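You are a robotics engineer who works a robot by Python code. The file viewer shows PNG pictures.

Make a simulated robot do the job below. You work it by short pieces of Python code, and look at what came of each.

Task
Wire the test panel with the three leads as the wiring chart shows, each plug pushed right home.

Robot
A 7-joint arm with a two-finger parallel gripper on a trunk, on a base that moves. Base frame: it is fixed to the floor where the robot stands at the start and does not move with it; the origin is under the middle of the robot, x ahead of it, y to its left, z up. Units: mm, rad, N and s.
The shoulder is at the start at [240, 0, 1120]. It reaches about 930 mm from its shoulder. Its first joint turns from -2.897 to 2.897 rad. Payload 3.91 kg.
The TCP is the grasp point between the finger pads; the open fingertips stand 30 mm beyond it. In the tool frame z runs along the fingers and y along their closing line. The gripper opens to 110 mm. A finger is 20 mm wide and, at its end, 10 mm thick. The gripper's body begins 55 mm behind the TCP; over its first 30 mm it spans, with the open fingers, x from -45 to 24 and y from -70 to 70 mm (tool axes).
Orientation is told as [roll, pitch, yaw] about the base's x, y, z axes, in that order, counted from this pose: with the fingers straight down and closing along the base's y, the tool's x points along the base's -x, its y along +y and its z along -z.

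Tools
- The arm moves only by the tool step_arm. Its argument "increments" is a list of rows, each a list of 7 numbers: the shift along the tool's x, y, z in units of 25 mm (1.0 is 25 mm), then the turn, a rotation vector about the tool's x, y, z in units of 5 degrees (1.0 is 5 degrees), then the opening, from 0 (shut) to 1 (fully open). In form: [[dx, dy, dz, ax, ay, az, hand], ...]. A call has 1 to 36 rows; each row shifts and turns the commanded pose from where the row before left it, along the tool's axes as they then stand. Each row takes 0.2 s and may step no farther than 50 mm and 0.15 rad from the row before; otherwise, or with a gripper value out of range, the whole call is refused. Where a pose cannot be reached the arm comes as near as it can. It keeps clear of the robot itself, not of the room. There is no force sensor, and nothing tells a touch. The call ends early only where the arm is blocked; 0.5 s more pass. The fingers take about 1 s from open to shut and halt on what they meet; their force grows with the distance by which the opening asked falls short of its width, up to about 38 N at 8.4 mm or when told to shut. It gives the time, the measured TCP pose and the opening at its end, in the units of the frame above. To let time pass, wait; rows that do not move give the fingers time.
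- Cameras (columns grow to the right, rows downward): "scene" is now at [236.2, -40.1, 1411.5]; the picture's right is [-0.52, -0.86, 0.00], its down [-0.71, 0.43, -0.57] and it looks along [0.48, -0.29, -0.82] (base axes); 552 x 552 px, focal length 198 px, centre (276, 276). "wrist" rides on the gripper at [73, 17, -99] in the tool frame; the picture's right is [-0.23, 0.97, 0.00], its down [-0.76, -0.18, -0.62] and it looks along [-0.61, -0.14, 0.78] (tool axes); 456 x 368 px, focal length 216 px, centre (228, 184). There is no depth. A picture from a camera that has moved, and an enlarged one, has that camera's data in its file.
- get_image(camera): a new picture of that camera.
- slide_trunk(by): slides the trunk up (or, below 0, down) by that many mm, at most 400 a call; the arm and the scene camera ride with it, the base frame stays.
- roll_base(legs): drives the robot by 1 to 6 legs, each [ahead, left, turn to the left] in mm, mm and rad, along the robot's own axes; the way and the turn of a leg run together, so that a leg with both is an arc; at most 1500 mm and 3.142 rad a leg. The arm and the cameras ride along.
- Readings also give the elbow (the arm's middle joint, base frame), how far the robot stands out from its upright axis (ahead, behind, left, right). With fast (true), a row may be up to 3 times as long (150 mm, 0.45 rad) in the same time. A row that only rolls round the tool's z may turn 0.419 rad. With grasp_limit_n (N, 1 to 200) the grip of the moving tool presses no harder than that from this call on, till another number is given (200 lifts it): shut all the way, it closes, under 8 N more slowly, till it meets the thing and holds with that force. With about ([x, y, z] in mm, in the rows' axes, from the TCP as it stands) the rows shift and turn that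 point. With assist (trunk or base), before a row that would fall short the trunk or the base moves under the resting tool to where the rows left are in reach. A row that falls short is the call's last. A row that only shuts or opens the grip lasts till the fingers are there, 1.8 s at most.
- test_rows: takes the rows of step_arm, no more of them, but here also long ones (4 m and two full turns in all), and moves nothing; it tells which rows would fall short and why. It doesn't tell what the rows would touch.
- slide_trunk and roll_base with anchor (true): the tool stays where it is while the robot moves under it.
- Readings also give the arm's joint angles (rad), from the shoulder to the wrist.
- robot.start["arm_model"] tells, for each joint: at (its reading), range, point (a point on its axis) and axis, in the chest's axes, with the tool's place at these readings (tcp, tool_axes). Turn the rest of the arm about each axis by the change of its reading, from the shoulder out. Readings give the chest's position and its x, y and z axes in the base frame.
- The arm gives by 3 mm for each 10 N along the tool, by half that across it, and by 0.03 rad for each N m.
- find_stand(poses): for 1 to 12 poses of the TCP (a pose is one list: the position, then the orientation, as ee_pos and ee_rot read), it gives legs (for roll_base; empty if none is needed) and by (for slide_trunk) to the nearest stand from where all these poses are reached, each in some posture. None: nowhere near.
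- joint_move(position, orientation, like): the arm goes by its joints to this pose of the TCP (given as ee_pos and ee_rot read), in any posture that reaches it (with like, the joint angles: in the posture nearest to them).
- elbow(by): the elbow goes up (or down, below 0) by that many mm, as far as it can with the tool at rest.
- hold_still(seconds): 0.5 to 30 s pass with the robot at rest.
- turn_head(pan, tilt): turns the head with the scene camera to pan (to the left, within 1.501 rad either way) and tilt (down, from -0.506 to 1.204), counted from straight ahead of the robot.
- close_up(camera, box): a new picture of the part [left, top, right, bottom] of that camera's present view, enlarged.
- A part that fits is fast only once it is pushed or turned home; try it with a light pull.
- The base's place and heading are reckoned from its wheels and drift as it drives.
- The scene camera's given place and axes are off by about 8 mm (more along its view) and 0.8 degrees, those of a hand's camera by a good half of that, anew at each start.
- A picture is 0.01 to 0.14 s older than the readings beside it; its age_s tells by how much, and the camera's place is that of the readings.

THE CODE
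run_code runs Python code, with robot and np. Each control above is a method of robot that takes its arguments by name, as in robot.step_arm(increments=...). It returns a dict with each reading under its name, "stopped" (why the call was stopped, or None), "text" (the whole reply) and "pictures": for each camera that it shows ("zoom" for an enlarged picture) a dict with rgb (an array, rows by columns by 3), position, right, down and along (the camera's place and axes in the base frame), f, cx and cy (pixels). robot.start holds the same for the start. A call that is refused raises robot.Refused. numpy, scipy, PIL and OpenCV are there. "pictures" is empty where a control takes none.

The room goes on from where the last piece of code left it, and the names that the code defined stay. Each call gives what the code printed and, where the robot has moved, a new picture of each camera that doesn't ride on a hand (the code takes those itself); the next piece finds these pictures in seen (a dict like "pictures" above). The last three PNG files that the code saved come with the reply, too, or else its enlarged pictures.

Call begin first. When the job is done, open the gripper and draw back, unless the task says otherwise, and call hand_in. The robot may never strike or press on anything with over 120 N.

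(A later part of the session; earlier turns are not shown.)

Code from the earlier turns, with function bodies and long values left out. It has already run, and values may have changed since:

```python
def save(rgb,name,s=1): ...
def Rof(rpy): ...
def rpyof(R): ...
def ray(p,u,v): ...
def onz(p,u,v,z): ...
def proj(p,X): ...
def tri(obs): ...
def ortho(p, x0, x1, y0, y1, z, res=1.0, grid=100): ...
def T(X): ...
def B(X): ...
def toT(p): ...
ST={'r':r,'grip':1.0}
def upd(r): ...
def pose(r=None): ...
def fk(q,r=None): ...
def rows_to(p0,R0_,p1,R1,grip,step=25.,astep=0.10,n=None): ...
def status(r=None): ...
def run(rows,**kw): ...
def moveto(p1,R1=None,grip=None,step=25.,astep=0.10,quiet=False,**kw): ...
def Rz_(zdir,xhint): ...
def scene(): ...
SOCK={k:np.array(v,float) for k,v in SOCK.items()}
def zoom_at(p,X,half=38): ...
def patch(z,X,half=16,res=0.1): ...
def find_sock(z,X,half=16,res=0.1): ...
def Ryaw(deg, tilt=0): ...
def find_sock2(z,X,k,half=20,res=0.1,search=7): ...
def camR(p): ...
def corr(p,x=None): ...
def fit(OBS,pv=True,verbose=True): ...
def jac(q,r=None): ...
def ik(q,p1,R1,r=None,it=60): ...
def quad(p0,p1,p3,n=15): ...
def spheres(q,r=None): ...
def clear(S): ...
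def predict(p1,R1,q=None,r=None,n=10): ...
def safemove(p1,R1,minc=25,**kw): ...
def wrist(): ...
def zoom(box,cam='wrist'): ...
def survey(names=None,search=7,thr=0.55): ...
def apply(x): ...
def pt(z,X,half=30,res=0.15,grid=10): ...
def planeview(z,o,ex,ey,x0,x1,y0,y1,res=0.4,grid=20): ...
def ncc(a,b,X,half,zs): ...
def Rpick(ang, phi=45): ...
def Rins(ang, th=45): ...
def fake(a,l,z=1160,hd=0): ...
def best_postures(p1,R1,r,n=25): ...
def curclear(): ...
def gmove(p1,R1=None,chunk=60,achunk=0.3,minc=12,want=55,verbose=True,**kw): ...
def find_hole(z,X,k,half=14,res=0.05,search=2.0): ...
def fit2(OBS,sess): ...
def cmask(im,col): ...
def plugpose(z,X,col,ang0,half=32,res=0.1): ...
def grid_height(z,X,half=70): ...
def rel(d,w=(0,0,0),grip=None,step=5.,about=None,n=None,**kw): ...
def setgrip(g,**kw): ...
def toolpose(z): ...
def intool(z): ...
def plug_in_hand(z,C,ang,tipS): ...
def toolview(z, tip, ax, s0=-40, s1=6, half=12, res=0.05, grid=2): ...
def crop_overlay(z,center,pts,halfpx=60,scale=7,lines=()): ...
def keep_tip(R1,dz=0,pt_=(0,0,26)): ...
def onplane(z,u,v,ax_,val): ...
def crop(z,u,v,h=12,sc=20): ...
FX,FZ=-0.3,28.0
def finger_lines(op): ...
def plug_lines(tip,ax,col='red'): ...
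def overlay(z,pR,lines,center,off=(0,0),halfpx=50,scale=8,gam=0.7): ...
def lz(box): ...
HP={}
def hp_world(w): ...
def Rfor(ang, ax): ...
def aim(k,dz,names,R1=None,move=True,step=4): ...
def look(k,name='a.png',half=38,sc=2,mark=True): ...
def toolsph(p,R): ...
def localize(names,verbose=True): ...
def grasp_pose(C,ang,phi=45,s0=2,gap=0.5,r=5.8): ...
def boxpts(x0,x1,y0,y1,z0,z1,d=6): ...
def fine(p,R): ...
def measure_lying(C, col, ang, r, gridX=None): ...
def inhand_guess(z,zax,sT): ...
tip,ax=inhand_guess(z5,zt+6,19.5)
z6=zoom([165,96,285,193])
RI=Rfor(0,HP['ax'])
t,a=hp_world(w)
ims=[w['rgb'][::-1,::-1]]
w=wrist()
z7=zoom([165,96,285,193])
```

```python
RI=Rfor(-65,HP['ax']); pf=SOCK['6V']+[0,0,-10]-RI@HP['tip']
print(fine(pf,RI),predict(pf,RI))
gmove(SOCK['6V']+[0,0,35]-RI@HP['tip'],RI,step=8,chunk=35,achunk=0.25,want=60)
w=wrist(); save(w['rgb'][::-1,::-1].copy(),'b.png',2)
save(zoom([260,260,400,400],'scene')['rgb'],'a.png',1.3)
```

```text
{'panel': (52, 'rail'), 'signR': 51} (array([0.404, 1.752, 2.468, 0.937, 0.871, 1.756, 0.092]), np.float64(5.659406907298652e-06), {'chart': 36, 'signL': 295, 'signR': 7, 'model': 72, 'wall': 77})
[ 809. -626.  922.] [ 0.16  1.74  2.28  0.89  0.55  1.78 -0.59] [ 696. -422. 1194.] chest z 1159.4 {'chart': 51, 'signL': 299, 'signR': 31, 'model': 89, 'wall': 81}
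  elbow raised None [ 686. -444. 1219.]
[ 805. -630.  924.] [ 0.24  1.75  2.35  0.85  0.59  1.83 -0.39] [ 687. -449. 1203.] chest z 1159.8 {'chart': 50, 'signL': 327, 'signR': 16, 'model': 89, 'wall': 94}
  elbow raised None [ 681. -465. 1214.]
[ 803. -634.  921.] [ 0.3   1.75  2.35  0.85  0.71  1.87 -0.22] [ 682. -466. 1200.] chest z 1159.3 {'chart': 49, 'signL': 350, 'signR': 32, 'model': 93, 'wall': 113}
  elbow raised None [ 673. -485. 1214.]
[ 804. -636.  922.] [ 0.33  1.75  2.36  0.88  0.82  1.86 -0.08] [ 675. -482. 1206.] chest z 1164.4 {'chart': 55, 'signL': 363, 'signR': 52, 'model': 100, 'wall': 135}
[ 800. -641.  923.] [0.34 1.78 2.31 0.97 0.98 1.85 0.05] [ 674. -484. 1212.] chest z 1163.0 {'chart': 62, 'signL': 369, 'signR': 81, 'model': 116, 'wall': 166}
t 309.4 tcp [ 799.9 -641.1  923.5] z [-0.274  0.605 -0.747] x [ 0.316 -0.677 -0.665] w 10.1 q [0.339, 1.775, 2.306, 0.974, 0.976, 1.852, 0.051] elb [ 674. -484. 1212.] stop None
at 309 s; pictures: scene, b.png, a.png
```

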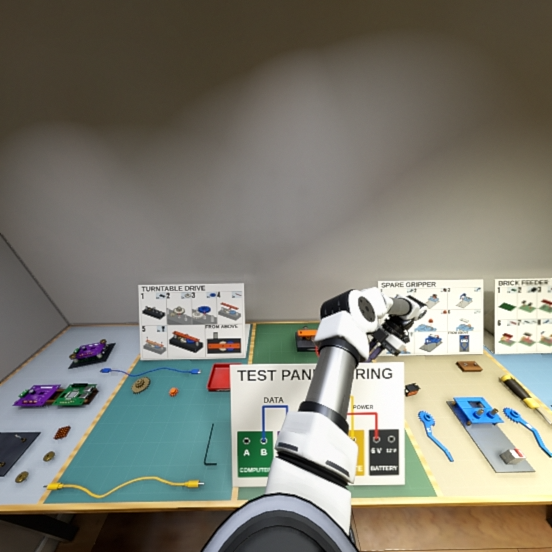

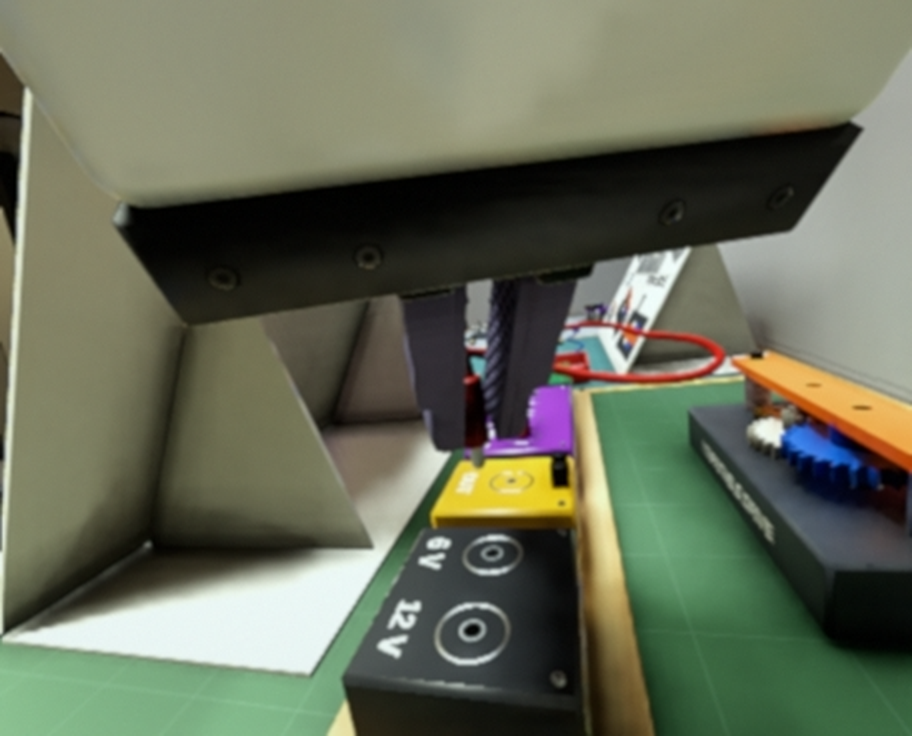

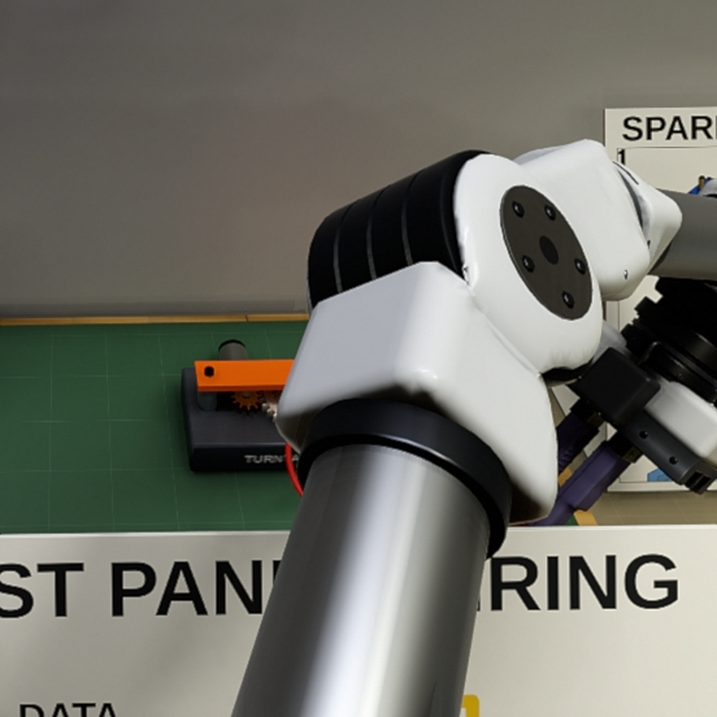

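```python
NM=['OUT','6V','12V','IN2']
gmove(SOCK['6V']+[0,0,14]-RI@HP['tip'],RI,step=8,chunk=35,want=50,verbose=False); print(curclear())
aim('6V',5,NM,RI); aim('6V',2,NM); aim('6V',2,NM,move=False); i1=look('6V',None,30,1.5); print(curclear())
z7=zoom([165,96,285,193]); save(np.vstack([toolview(z,tip,ax) for z in(z6,z7)]),'c.png'); save(i1,'a.png')
```

```text
t 311.2 tcp [ 798.1 -640.2  901.5] z [-0.275  0.606 -0.746] x [ 0.316 -0.676 -0.665] w 10.1 q [0.405, 1.78, 2.468, 0.949, 0.859, 1.768, 0.094] elb [ 668. -501. 1211.] stop None
{'chart': 60, 'signL': 386, 'signR': 73, 'model': 102, 'wall': 169}
loc [('6V', 0.84), ('12V', 0.88)] [ 0.02 -0.35  1.26  1.17 -0.48  0.42] res [-0.01 -0.02  0.01  0.02]
tip-socket [-0.5   0.45 13.65] axis [ 0.004 -0.001 -1.   ] turn [0.001 0.004 0.006]
loc [('6V', 0.74), ('12V', 0.77)] [-0.61 -1.04  2.1   2.06 -0.12  0.28] res [ 0.01 -0.03 -0.01  0.03]
tip-socket [ 0.18 -0.19  4.69] axis [-0.005 -0.003 -1.   ] turn [0. 0. 0.]
loc [('6V', 0.86), ('12V', 0.89)] [-0.66  0.38  0.75  0.71 -1.71  0.44] res [-0.02 -0.02  0.02  0.02]
tip-socket [-0.08  0.8   2.49] axis [-0.007 -0.002 -1.   ] turn [0. 0. 0.]
{'chart': 42, 'signL': 368, 'signR': 64, 'model': 93, 'wall': 163}
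at 313 s; pictures: scene, c.png, a.png
```

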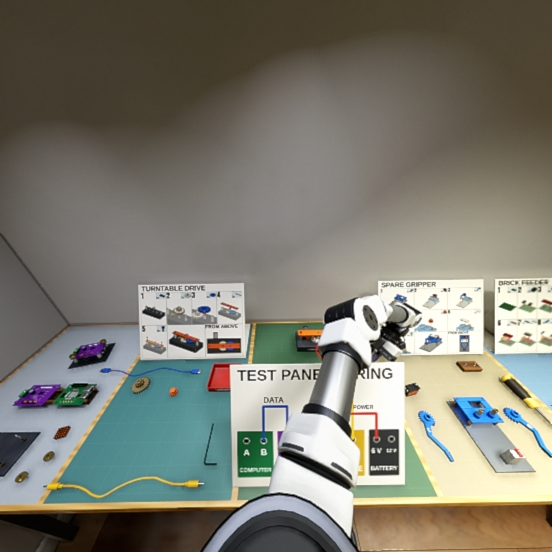

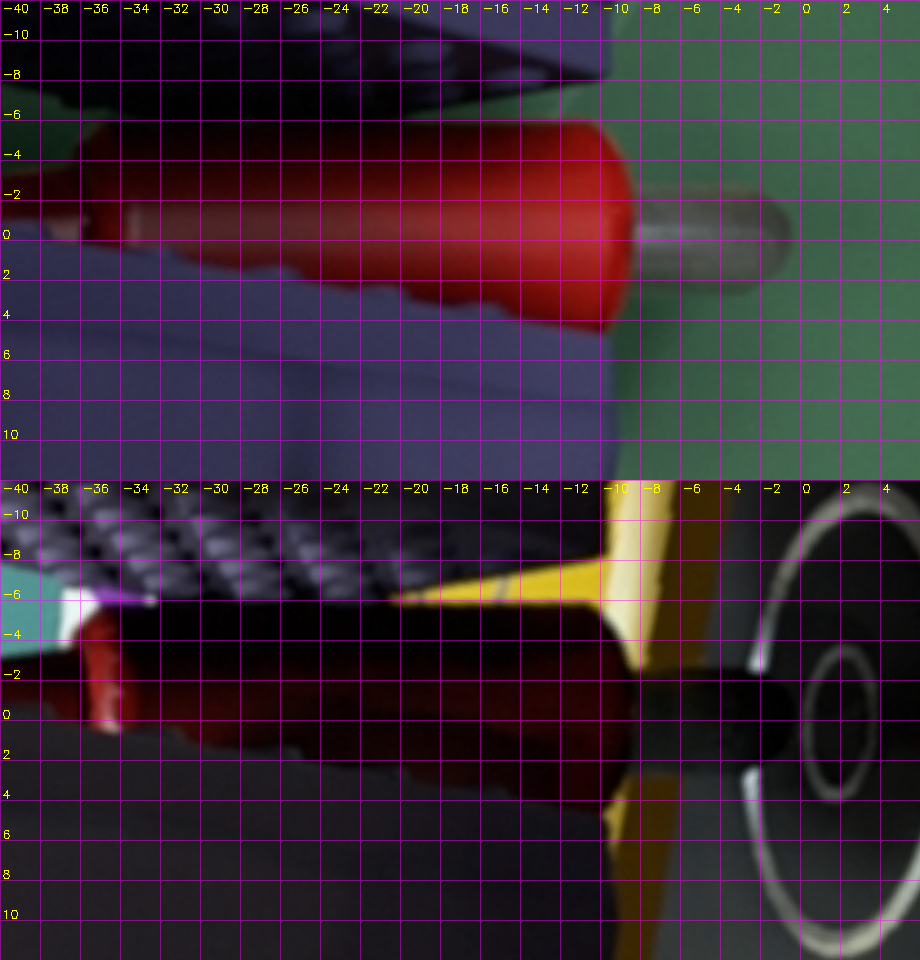

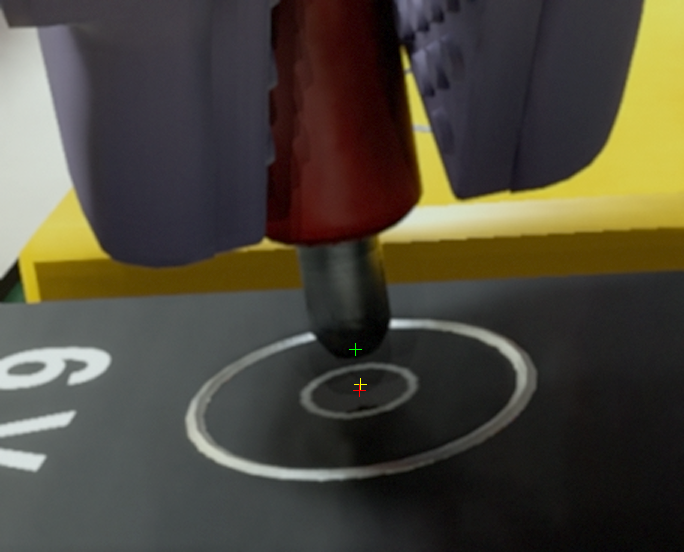

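```python
rel([0.05,-0.55,-3.5],step=2); aim('6V',2,NM,move=False); ims=[look('6V',None,30,1.2)]
rel([0,0,-3],step=1.5); aim('6V',2,NM,move=False); ims.append(look('6V',None,30,1.2)); print(curclear()); status()
save(np.hstack(ims),'a.png')
```

```text
loc [('6V', 0.65), ('12V', 0.83)] [-1.62 -0.14  0.58  0.07  0.61 -0.49] res [ 0.02 -0.   -0.02  0.  ]
tip-socket [ 0.02  0.03 -0.69] axis [-0.006 -0.002 -1.   ] turn [0. 0. 0.]
loc [('6V', 0.67), ('12V', 0.86)] [ 0.02  0.39  0.32  0.57 -1.54  0.55] res [-0.02 -0.01  0.02  0.02]
tip-socket [ 0.18 -0.43 -2.12] axis [-0.006  0.001 -1.   ] turn [0. 0. 0.]
{'chart': 32, 'signL': 364, 'signR': 61, 'model': 91, 'wall': 164}
t 314.4 tcp [ 800.5 -641.7  885.2] z [-0.287  0.606 -0.742] x [ 0.315 -0.672 -0.671] w 10.1 q [0.363, 1.682, 2.318, 0.899, 1.005, 1.826, 0.063] elb [ 677. -492. 1185.] stop None
at 314 s; pictures: scene, a.png
```

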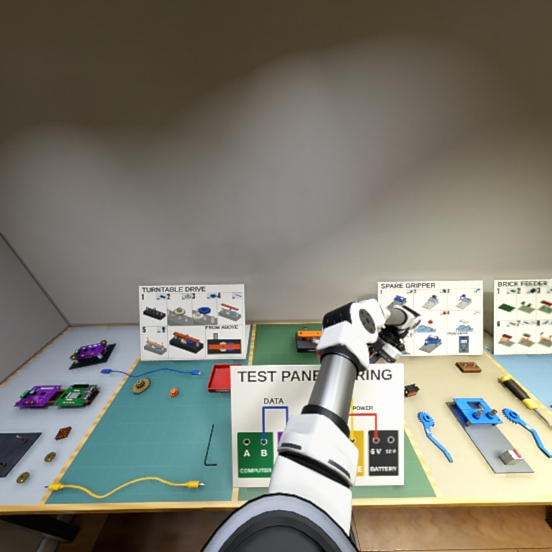

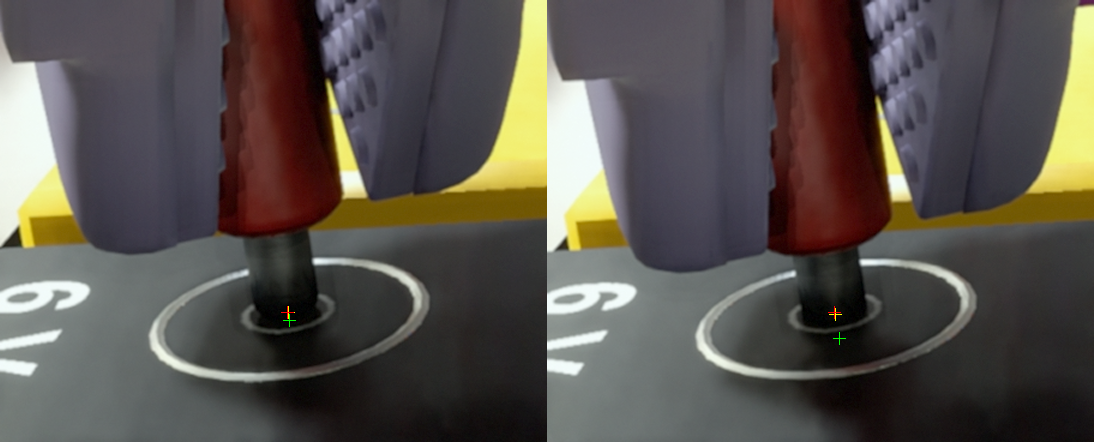

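```python
rel([0.2,-0.3,-10],step=2.5); aim('6V',2,NM,move=False); ims=[look('6V',None,30,1.2)]; print(curclear())
rel([0,0,-2.5],step=2.5); aim('6V',2,NM,move=False); ims.append(look('6V',None,30,1.2)); print(curclear()); status()
save(np.hstack(ims),'a.png')
```

```text
loc [('12V', 0.94)] [-0.18  1.13  0.3  -0.54 -0.09 -0.02] res [-0.  0.]
tip-socket [ 0.03 -0.02 -8.64] axis [-0.01  0.01 -1.  ] turn [0. 0. 0.]
{'chart': 26, 'signL': 365, 'signR': 58, 'model': 89, 'wall': 163}
loc [('12V', 0.92)] [-0.38  0.53  0.16 -0.28 -0.19 -0.05] res [-0.  0.]
tip-socket [ 0.13 -0.26 -9.35] axis [-0.01   0.012 -1.   ] turn [0. 0. 0.]
{'chart': 24, 'signL': 366, 'signR': 58, 'model': 90, 'wall': 165}
t 315.9 tcp [ 799.9 -642.5  876.7] z [-0.288  0.611 -0.738] x [ 0.314 -0.668 -0.675] w 10.1 q [0.379, 1.658, 2.323, 0.864, 1.014, 1.833, 0.072] elb [ 673. -497. 1174.] stop None
at 316 s; pictures: scene, a.png
```

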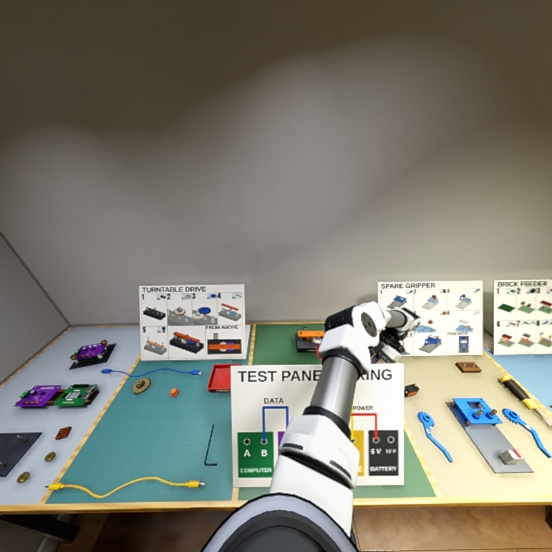

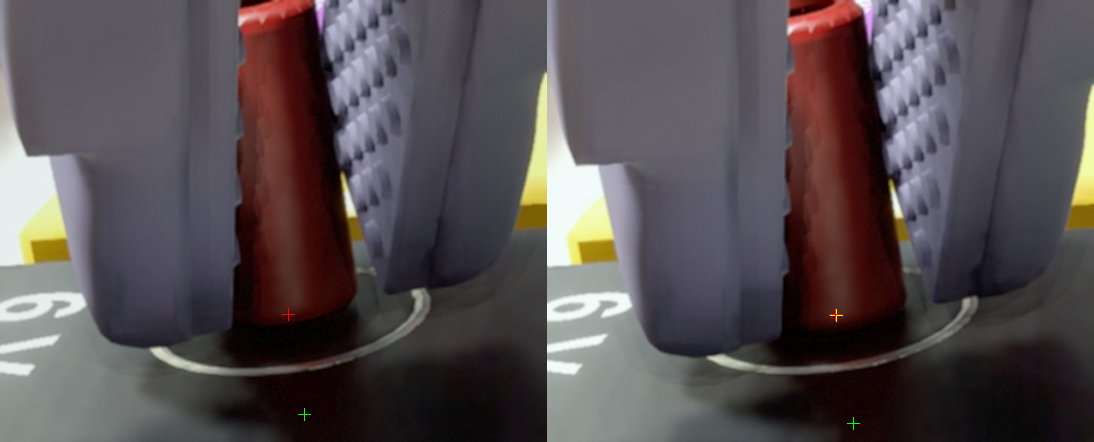

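```python
rel([0,0,-2],step=2.5); aim('6V',2,NM,move=False)
rel([0,0,9],step=3); aim('6V',2,NM,move=False)
rel([0,0,2],step=3); aim('6V',2,NM,move=False); ims=[look('6V',None,30,1.2)]
rel([0,0,-2.5]); setgrip(0.24); upd(robot.hold_still(seconds=0.5)); aim('6V',2,NM,move=False); ims.append(look('6V',None,30,1.2,mark=False)); print(curclear())
save(np.hstack(ims),'a.png')
p,R=pose(); rel(-R[:,2]*15+[0,0,15],step=8); status(); print(curclear())
```

```text
loc [('12V', 0.86)] [-0.69 -0.31 -0.08  0.17 -0.33 -0.1 ] res [-0. -0.]
tip-socket [ 0.26 -0.68 -9.11] axis [-0.008  0.015 -1.   ] turn [0. 0. 0.]
loc [('12V', 0.93)] [-0.12  0.83  0.23 -0.42 -0.06 -0.01] res [-0.  0.]
tip-socket [ 0.09 -0.35 -9.42] axis [-0.008  0.007 -1.   ] turn [0. 0. 0.]
loc [('12V', 0.92)] [-0.5   0.75  0.22 -0.39 -0.25 -0.06] res [-0.  0.]
tip-socket [ 0.34 -1.03 -9.07] axis [-0.006  0.003 -1.   ] turn [0. 0. 0.]
loc [('12V', 0.86)] [-1.2   0.38  0.12 -0.2  -0.52 -0.14] res [-0.  0.]
tip-socket [  0.04  -1.02 -10.48] axis [-0.007  0.002 -1.   ] turn [0. 0. 0.]
{'chart': 26, 'signL': 363, 'signR': 57, 'model': 88, 'wall': 163}
t 320.5 tcp [ 805.3 -653.   902.3] z [-0.288  0.604 -0.743] x [ 0.315 -0.673 -0.669] w 26.4 q [0.386, 1.691, 2.304, 0.848, 1.005, 1.869, 0.082] elb [ 670. -498. 1189.] stop None
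{'chart': 35, 'signL': 372, 'signR': 63, 'model': 104, 'wall': 159}
at 320 s; pictures: scene, a.png
```

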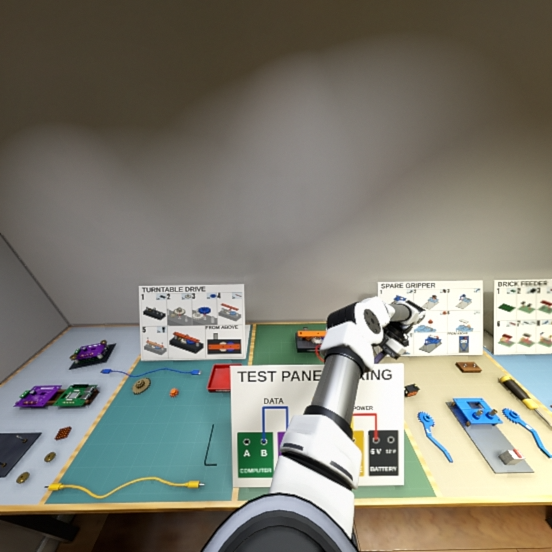

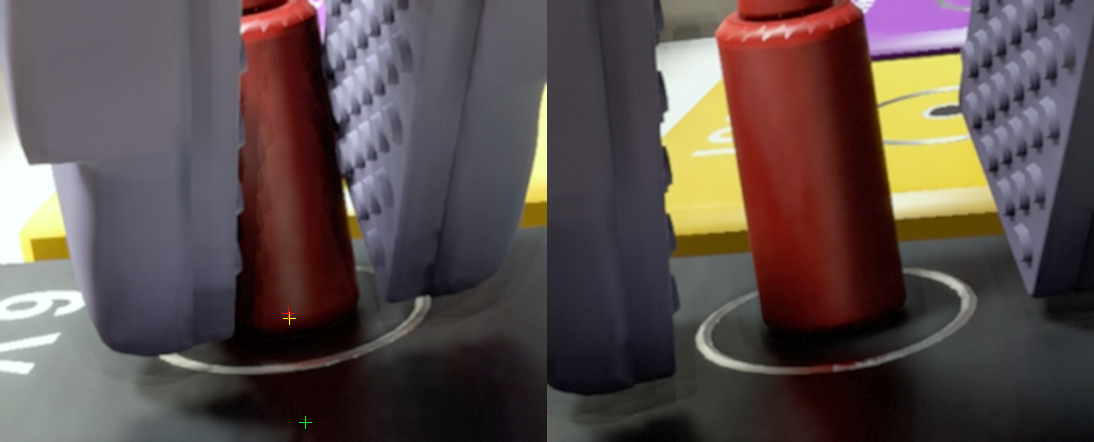

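```python
gmove([805,-665,960],Rins(-65,35),step=10,chunk=40,verbose=False,want=60)
gmove([810,-620,1050],Rins(-40,15),step=14,chunk=50,verbose=False,want=60)
WB=wrist()
gmove([830,-500,1070],Rins(0,0),step=16,chunk=60,verbose=False,want=60)
WC=wrist(); save(WB['rgb'],'a.png',2); save(WC['rgb'],'b.png',2); print(WB['position'],WC['position'])
SA=zoom([240,270,420,400],'scene'); save(SA['rgb'],'c.png',1.5)
```

```text
t 322.6 tcp [ 804.4 -666.1  959.5] z [-0.242  0.518 -0.82 ] x [ 0.347 -0.743 -0.572] w 26.4 q [0.326, 1.82, 2.229, 0.976, 0.979, 1.819, 0.031] elb [ 672. -483. 1238.] stop None
t 325.9 tcp [ 810.5 -618.9 1049.3] z [-0.201  0.168 -0.965] x [ 0.737 -0.624 -0.262] w 26.4 q [-0.099, 1.998, 1.88, 1.377, 0.967, 1.616, -0.45] elb [ 680. -339. 1302.] stop None
t 329.0 tcp [ 831.4 -499.9 1068.8] z [ 0.    -0.001 -1.   ] x [1. 0. 0.] w 26.4 q [-0.572, 1.913, 1.571, 1.724, 1.232, 1.52, -1.141] elb [ 652. -184. 1280.] stop None
[ 872.059 -706.682 1131.87 ] [ 909.028 -523.613 1176.509]
at 329 s; pictures: scene, a.png, b.png, c.png
```

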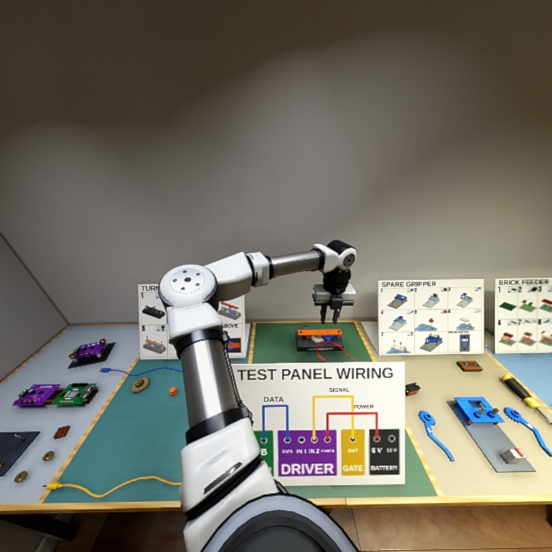

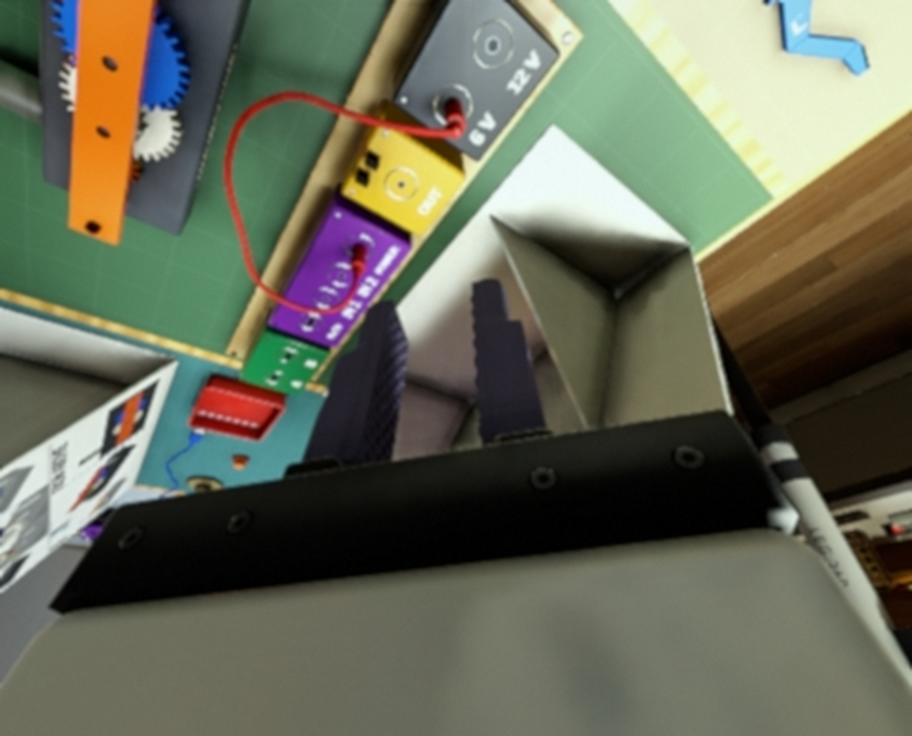

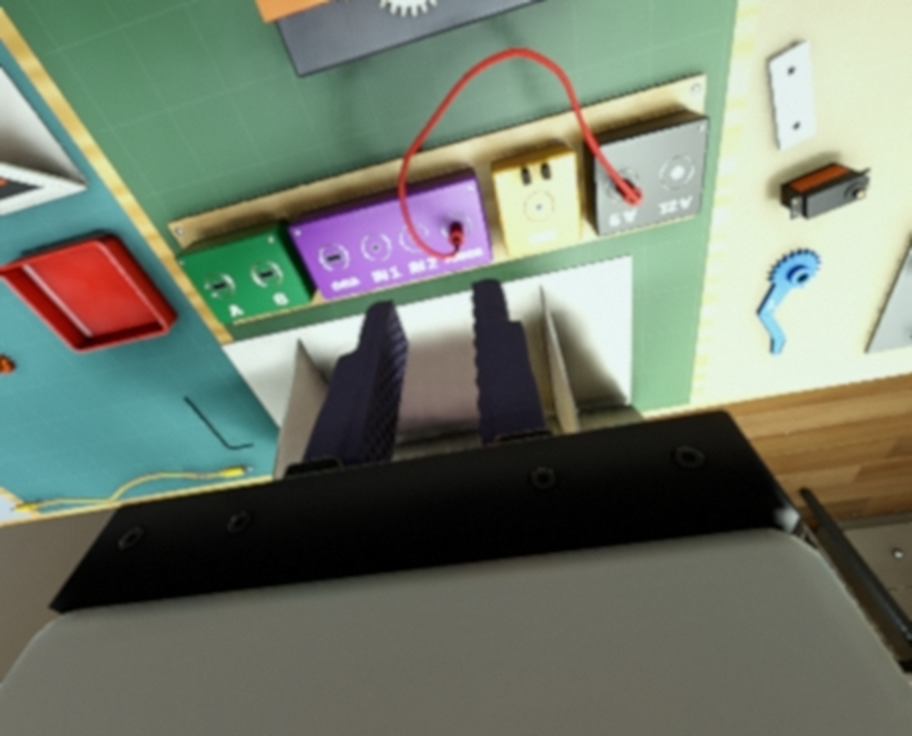

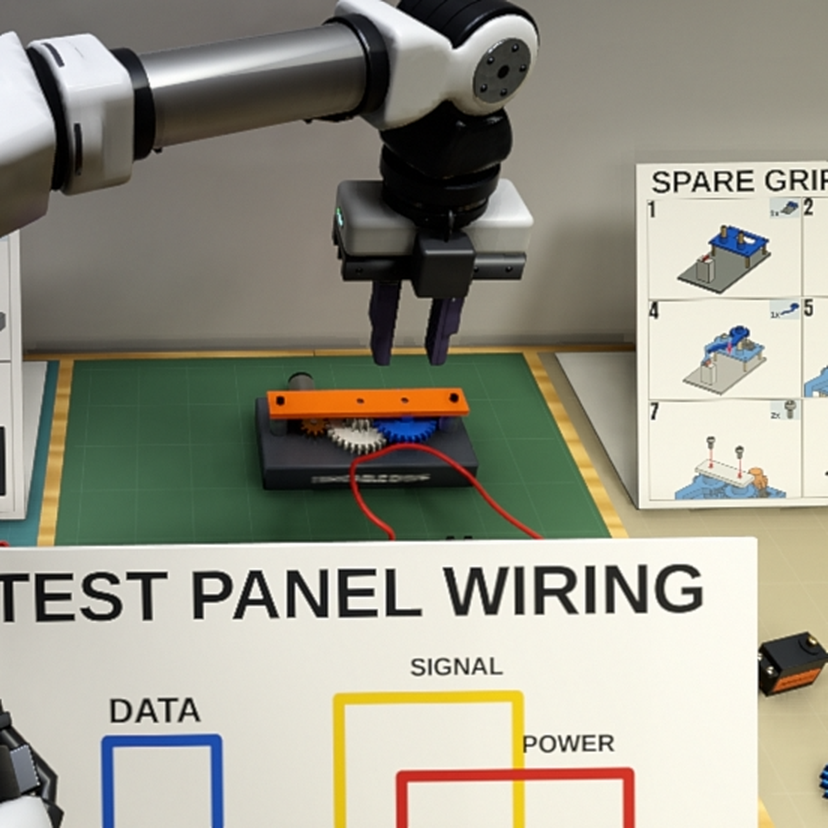

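```python
def dens(P,n=20):
    P=np.array(P,float); return np.vstack([np.linspace(P[i],P[i+1],n) for i in range(len(P)-1)])
def curve3(pa,A,pb,Bq,z0=850,z1=1020):
    Bd=dens(Bq); out=[]
    for u,v in A:
        zs=np.arange(z0,z1,1.); X=[onz(pa,u,v,z) for z in zs]; d=np.array([np.linalg.norm(Bd-proj(pb,x),axis=1).min() for x in X])
        idx=[i for i in range(1,len(d)-1) if d[i]<=d[i-1] and d[i]<d[i+1] and d[i]<2.5]
        print([X[i].round(0).tolist() for i in idx])
A=np.array([(455,245),(445,256),(420,240),(402,195),(408,155),(435,115),(470,75),(515,52),(558,72),(580,120),(605,165),(636,198)])/2
Bq=np.array([(358,270),(352,295),(325,311),(285,302),(252,272),(238,215),(228,170),(240,125),(290,97),(335,108),(380,123),(420,132),(458,134)])/2
curve3(WC,A,WB,Bq)
```

```text
[[786.0, -494.0, 870.0], [786.0, -494.0, 872.0], [809.0, -500.0, 929.0]]
[[784.0, -487.0, 883.0], [785.0, -487.0, 885.0], [791.0, -488.0, 898.0], [792.0, -489.0, 900.0]]
[[809.0, -477.0, 908.0]]
[[837.0, -473.0, 903.0]]
[[856.0, -482.0, 894.0], [857.0, -482.0, 896.0]]
[[872.0, -502.0, 883.0]]
[[886.0, -527.0, 877.0], [886.0, -527.0, 879.0]]
[[890.0, -554.0, 872.0]]
[[875.0, -577.0, 871.0], [875.0, -577.0, 873.0], [875.0, -576.0, 876.0], [882.0, -566.0, 935.0]]
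[[845.0, -590.0, 864.0], [868.0, -567.0, 973.0]]
[[817.0, -603.0, 871.0], [855.0, -570.0, 997.0]]
[[794.0, -620.0, 881.0], [844.0, -578.0, 1009.0]]
at 329 s; pictures: none, as the robot has not moved
```

```python
gmove([800,-400,1140],Rins(0,0),chunk=70,verbose=False)
gmove([700,-80,1140],Ryaw(110,10),chunk=90,verbose=False)
gmove([560,-60,1000],Rpick(-89,25),chunk=90,verbose=False,grip=0.27)
Xg=np.array([520,-128,807.5]); pg,Rg=grasp_pose(Xg,-89,48,s0=2.5,gap=0.3,r=6); print(fine(pg,Rg))
gmove(pg+[0,0,35],Rg,chunk=50,step=15)
w=wrist(); z2=zoom_at(w,Xg,55); C,ang,wd,v2=plugpose(z2,Xg,'yel',-89); print(C,ang,wd)
save(w['rgb'],'b.png',2); save(v2,'a.png')
```

```text
t 331.1 tcp [ 799.6 -401.3 1140.2] z [-0.    -0.001 -1.   ] x [ 1.    -0.002 -0.   ] w 26.4 q [-0.859, 1.93, 1.354, 1.838, 1.164, 1.672, -1.037] elb [ 591. -107. 1296.] stop None
t 336.3 tcp [ 700.2  -79.9 1142.3] z [ 0.053 -0.164 -0.985] x [ 0.333 -0.927  0.172] w 26.4 q [-1.662, 1.77, 1.237, 1.857, 1.131, 1.728, 0.929] elb [ 346.   15. 1247.] stop None
t 339.7 tcp [ 560.5  -60.9 1001.3] z [ 0.003 -0.425 -0.905] x [ 0.016 -0.905  0.425] w 29.6 q [-2.049, 1.337, 1.363, 2.08, 1.225, 1.836, 1.436] elb [ 217.  -12. 1088.] stop None
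{'table': (29, 'motor')}
[550. -72. 968.] [-2.06  1.08  1.31  2.08  1.31  2.    1.42] [ 227.  -41. 1001.] chest z 1161.2 {'chart': 132, 'signL': 322, 'signR': 666, 'model': 484, 'wall': 459}
[550. -73. 965.] [-2.06  1.08  1.32  2.08  1.31  2.    1.42] [222. -45. 997.] chest z 1161.1 {'chart': 131, 'signL': 321, 'signR': 666, 'model': 482, 'wall': 460}
[550. -73. 965.] [-2.06  1.08  1.32  2.08  1.31  2.    1.42] [223. -41. 997.] chest z 1161.2 {'chart': 130, 'signL': 321, 'signR': 666, 'model': 482, 'wall': 459}
[550. -73. 965.] [-2.06  1.08  1.32  2.08  1.31  2.    1.42] [223. -41. 997.] chest z 1161.2 {'chart': 131, 'signL': 321, 'signR': 666, 'model': 482, 'wall': 459}
t 341.7 tcp [549.5 -72.8 965. ] z [ 0.006 -0.52  -0.854] x [ 0.016 -0.854  0.52 ] w 29.6 q [-2.063, 1.077, 1.319, 2.079, 1.312, 1.998, 1.422] elb [223. -41. 997.] stop None
[ 518.753 -127.318  807.5  ] -88.88152487147639 11.677196769677339
at 342 s; pictures: scene, b.png, a.png
```

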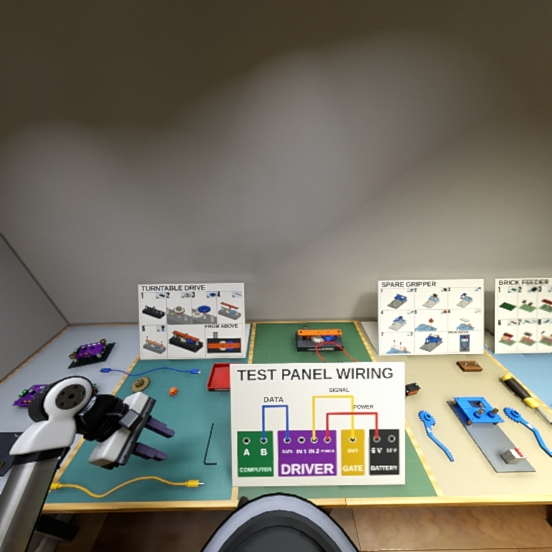

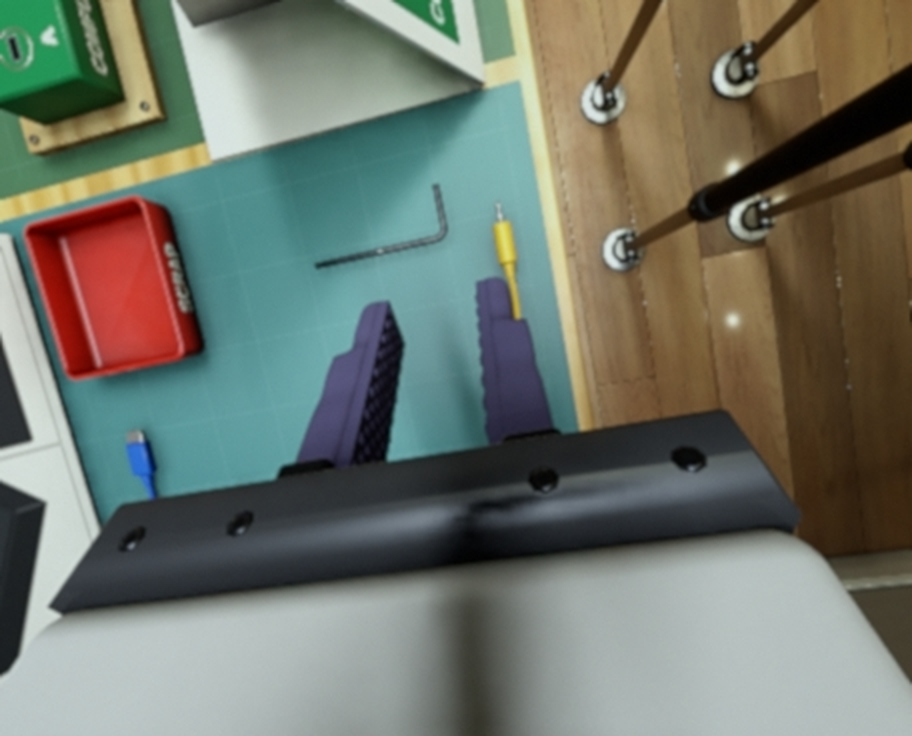

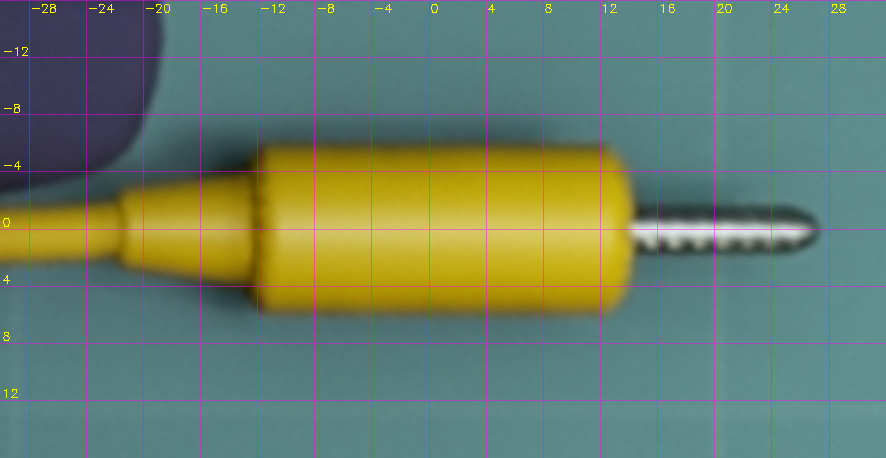

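```python
print(ST['r']['text'])
r=upd(robot.elbow(by=220)); status()
pg,Rg=grasp_pose(C,ang,48,s0=2.5,gap=0.3,r=6)
p,R=pose(); print(robot.test_rows(increments=rows_to(p,R,pg,Rg,0.27))['text'])
```

```text
time_s: 341.7
ee_pos: [491.5, -256.3, 965.0]
ee_rot: [0.003, 0.547, 1.24]
gripper_width: 29.6
joint angles: [-2.063, 1.077, 1.319, 2.079, 1.312, 1.998, 1.422]
elbow: [195.8, -114.8, 996.7]
out of reach, approached as far as the arm can: row 1 (row 1: the arm would meet the robot's body; short by 14.0 mm and 0.035 rad)
joints allow a turn about the tool's z of: [1.571, 0.0]
trunk travel left (down, up): [-675.0, 7.0]
robot x, y, heading: [-15.0, -349.7, -0.342]
stands out: [500.0, 340.0, 427.0, 340.0]
chest position: [116.2, -404.4, 1161.2]
chest axes: [[0.9403, -0.3405, 0.0], [0.3405, 0.9403, 0.0], [0.0, 0.0, 1.0]]
head pan, tilt: [0.002, 0.552]
t 342.2 tcp [549.5 -72.8 965.1] z [ 0.006 -0.52  -0.854] x [ 0.016 -0.854  0.52 ] w 29.6 q [-2.063, 1.077, 1.319, 2.079, 1.312, 1.998, 1.422] elb [223. -41. 997.] stop None
would fall short: row 1, 2, 3, 4, 5, 6 (row 1: the arm would meet the robot's body; short by 24.0 mm and 0.052 rad; another posture of the arm reaches the last pose; with assist the robot looks for a place from which the rows are in reach)
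at 342 s; pictures: scene
```

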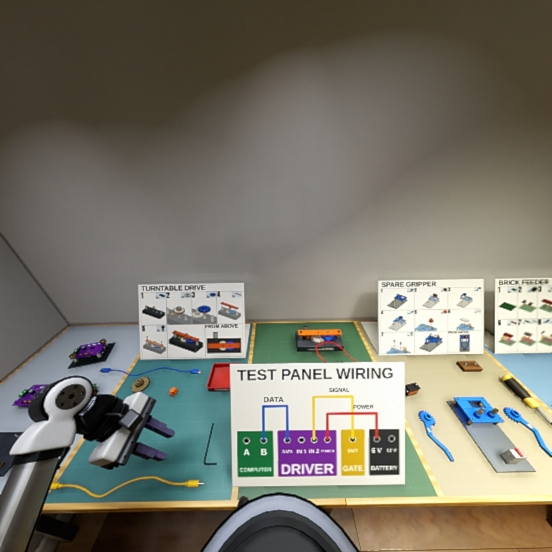

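```python
_run=run
def run(rows,**kw):
    r=_run(rows,**kw)
    if 'out of reach' in r['text']: print([l for l in r['text'].split('\n') if 'out of reach' in l]); raise Exception('short')
    return r
r=upd(robot.roll_base(legs=[[-110,0,0]],anchor=True)); print(r['stopped']); status()
r=upd(robot.elbow(by=100)); status()
p,R=pose(); print(robot.test_rows(increments=rows_to(p,R,pg,Rg,0.27))['text'])
```

```text
None
t 344.9 tcp [549.  -72.6 963.3] z [ 0.007 -0.524 -0.852] x [ 0.016 -0.852  0.524] w 29.6 q [-1.751, 1.14, 1.285, 1.855, 1.349, 1.894, 1.379] elb [ 207.   -8. 1020.] stop None
t 346.1 tcp [549.2 -72.8 962.8] z [ 0.007 -0.524 -0.852] x [ 0.016 -0.852  0.524] w 29.6 q [-1.803, 1.433, 1.531, 1.857, 1.143, 1.607, 1.477] elb [ 187.   14. 1117.] stop None
every row is in reach
at 346 s; pictures: scene
```

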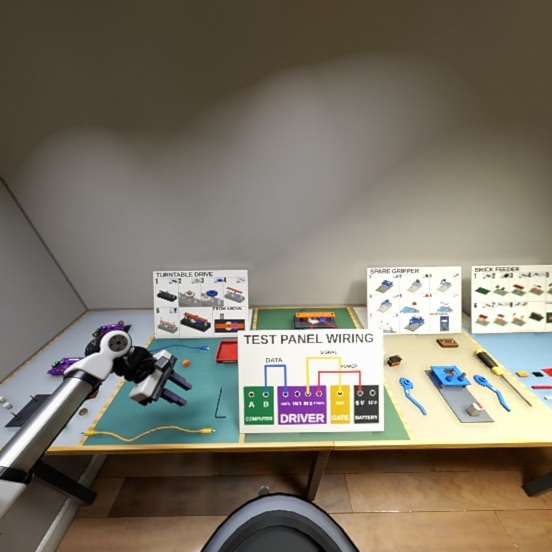

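```python
gmove(pg+[0,0,30],Rg,chunk=50,step=15,verbose=False)
w=wrist(); z2=zoom_at(w,C,55); C,ang,wd,v2=plugpose(z2,C,'yel',-89); print(C,ang,wd)
pg,Rg=grasp_pose(C,ang,48,s0=2.8,gap=0.3,r=6)
gmove(pg+[0,0,7],Rg,step=6,chunk=30,verbose=False)
m=measure_lying(C,'yel',ang,6,gridX=C+[45,-25,0])
save(m['z']['rgb'],'a.png',1.5)
```

```text
t 349.4 tcp [ 518.4 -109.6  859.4] z [ 0.016 -0.741 -0.671] x [ 0.012 -0.671  0.741] w 29.6 q [-1.906, 1.194, 1.714, 1.803, 1.136, 1.574, 1.635] elb [ 159.  -13. 1023.] stop None
[ 517.819 -126.38   807.5  ] -89.1625812171927 11.861615898866154
t 350.7 tcp [ 518.1 -108.3  833.3] z [ 0.015 -0.741 -0.671] x [ 0.012 -0.671  0.741] w 29.6 q [-1.902, 1.168, 1.747, 1.766, 1.168, 1.56, 1.674] elb [ 159.  -19. 1016.] stop None
table 799.01 (np.float64(49.29999999999995), np.float64(1.05)) C [ 518.6  -126.4   805.01] ang -89.0 wd 11.76 corner gap 7.44 s0 3.49 side -0.15 yaw err 0.22
at 351 s; pictures: scene, a.png
```

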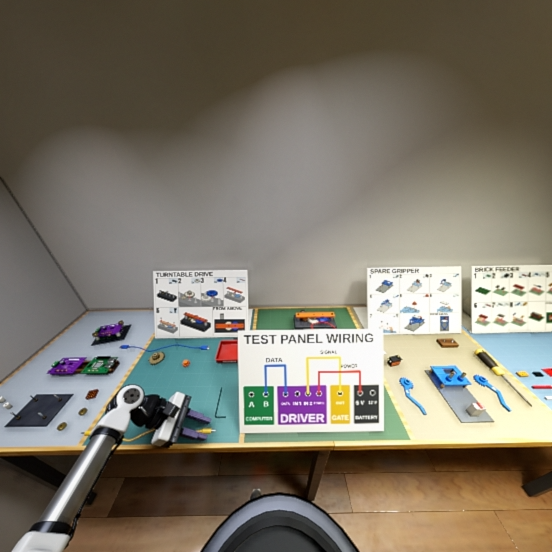

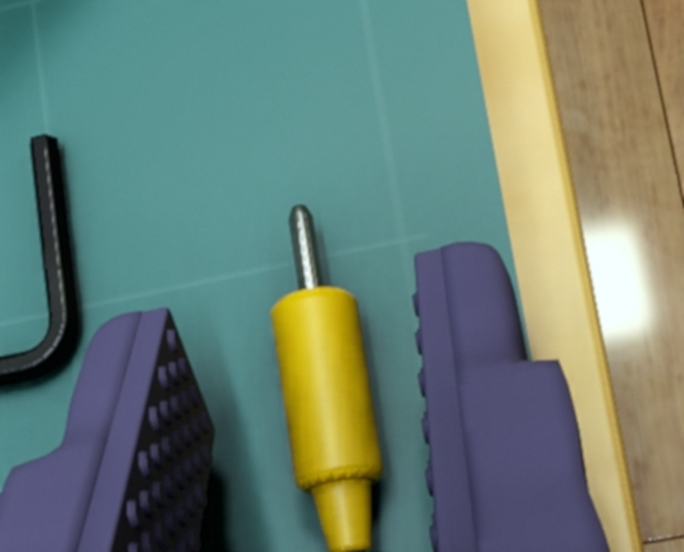

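```python
rel(-m['N']*m['side']+m['D']*(2.5-m['s0'])+[0,0,0.2-m['gap']],step=3); status()
GX=C+[45,-25,0]
m=measure_lying(C,'yel',ang,6,gridX=GX)
if m['gap']>0.7: rel([0,0,-m['gap']])
z4=zoom([165,90,285,187])
setgrip(0); upd(robot.hold_still(seconds=0.5)); status()
zz=zoom([120,0,340,178]); zt,b=grid_height(zz,GX,60); z5=zoom([165,90,285,187]); p,R=toolpose(z5); print(zt,b,'gap',(p+R@[FX-10,0,FZ])[2]-zt)
tip,ax=inhand_guess(z5,zt+6,24.5); print(tip,ax)
rel([3,5,25],step=6); status(); z6=zoom([165,90,285,187])
save(np.vstack([toolview(z,tip,ax,s0=-44) for z in(z4,z5,z6)]),'a.png')
```

```text
t 351.6 tcp [ 517.2 -107.5  827.9] z [ 0.015 -0.74  -0.672] x [ 0.013 -0.672  0.741] w 29.6 q [-1.901, 1.161, 1.756, 1.754, 1.176, 1.557, 1.686] elb [ 162.  -22. 1014.] stop None
table 800.83 (np.float64(49.849999999999916), np.float64(0.8999999999999999)) C [ 517.79 -127.93  806.83] ang -89.66 wd 11.59 corner gap -0.47 s0 1.86 side -0.31 yaw err 0.86
t 352.9 tcp [ 517.2 -107.5  827.9] z [ 0.015 -0.74  -0.672] x [ 0.013 -0.672  0.741] w 10.3 q [-1.901, 1.161, 1.756, 1.754, 1.176, 1.557, 1.686] elb [ 162.  -22. 1014.] stop None
800.9884509158679 (np.float64(3350.0523158501155), np.float64(49.89999999999991), np.float64(0.8999999999999999)) gap -0.5285665030885411
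[15.483 -0.023 46.759] [ 0.671 -0.001  0.741]
t 354.3 tcp [ 521.1 -102.5  851.2] z [ 0.015 -0.74  -0.672] x [ 0.013 -0.672  0.741] w 10.3 q [-1.89, 1.19, 1.716, 1.766, 1.14, 1.578, 1.66] elb [ 165.  -16. 1026.] stop None
at 354 s; pictures: scene, a.png
```

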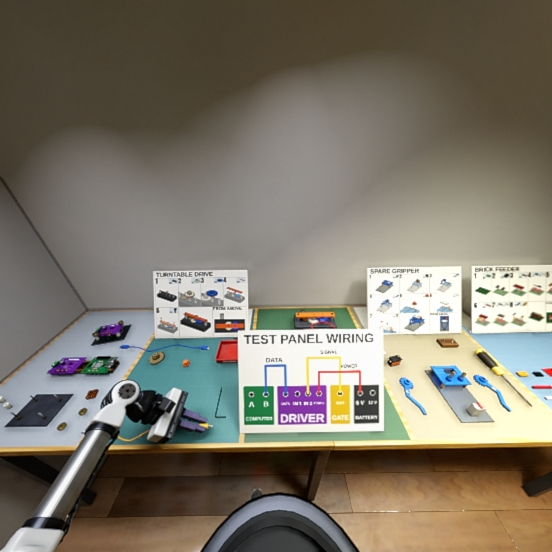

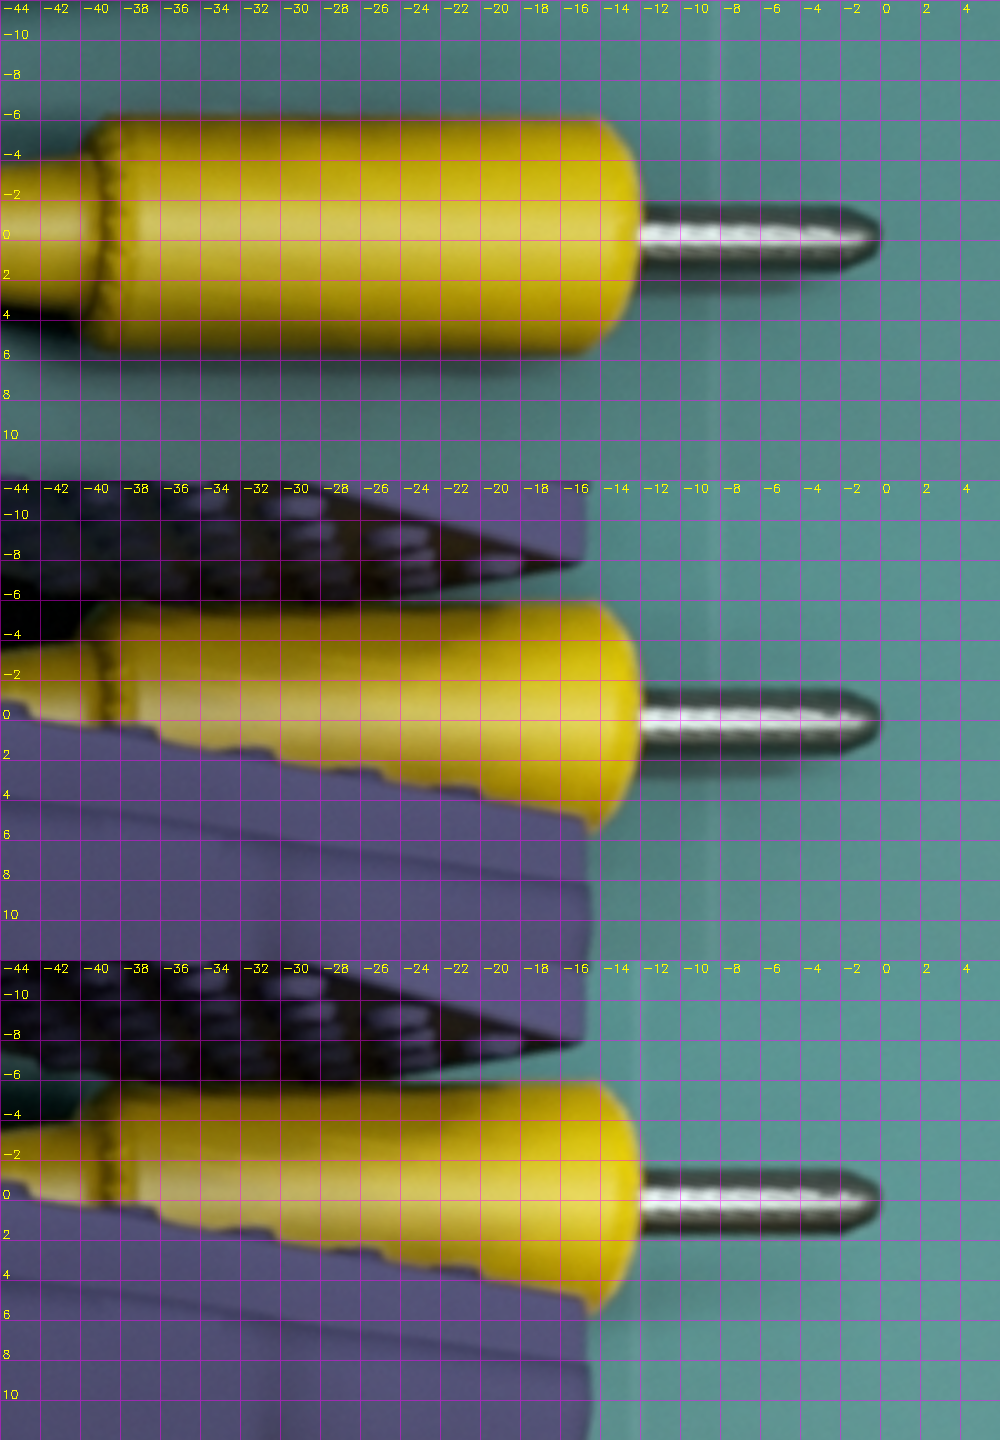

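```python
hdir=np.array([-ax[2],0,ax[0]])
HP.update(tip=tip+0.25*hdir+[0,0.1,0]-0.1*ax,ax=ax.copy())
gmove([570,0,950],Rpick(-85,48),step=15,chunk=100,verbose=False)
gmove([620,40,1100],Rpick(-82,48),step=15,chunk=100,verbose=False)
ims=[zoom([60,220,280,440],'scene')['rgb']]
gmove([655,-10,1235],Rpick(-75,48),step=10,chunk=150,verbose=False)
ims.append(zoom([60,220,280,440],'scene')['rgb'])
r=upd(robot.roll_base(legs=[[110,0,0]],anchor=True)); print(r['stopped'],T([*r['robot x, y, heading'][:2],0])); status()
ims.append(zoom([40,220,280,460],'scene')['rgb']); save(np.hstack(ims),'a.png')
```

```text
t 357.7 tcp [568.7  -0.6 949.5] z [ 0.064 -0.739 -0.67 ] x [ 0.057 -0.668  0.742] w 10.3 q [-1.709, 1.346, 1.508, 1.424, 0.976, 1.745, 1.691] elb [ 219.   11. 1083.] stop None
t 361.3 tcp [ 622.7   41.7 1099.6] z [ 0.107 -0.739 -0.665] x [ 0.097 -0.658  0.747] w 10.3 q [-1.508, 1.559, 1.333, 1.101, 0.822, 1.915, 1.597] elb [ 291.   20. 1166.] stop None
t 365.4 tcp [ 653.6  -10.3 1235.3] z [ 0.19  -0.717 -0.671] x [ 0.172 -0.649  0.741] w 10.3 q [-1.47, 1.758, 1.243, 1.141, 0.653, 1.838, 1.306] elb [ 305.    3. 1240.] stop None
None [ 106.164 -342.334    0.   ]
t 368.7 tcp [ 653.5  -10.  1235.3] z [ 0.191 -0.716 -0.671] x [ 0.172 -0.649  0.741] w 10.3 q [-1.766, 1.712, 1.168, 1.445, 0.588, 1.852, 1.262] elb [ 309.   11. 1220.] stop None
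at 369 s; pictures: scene, a.png
```

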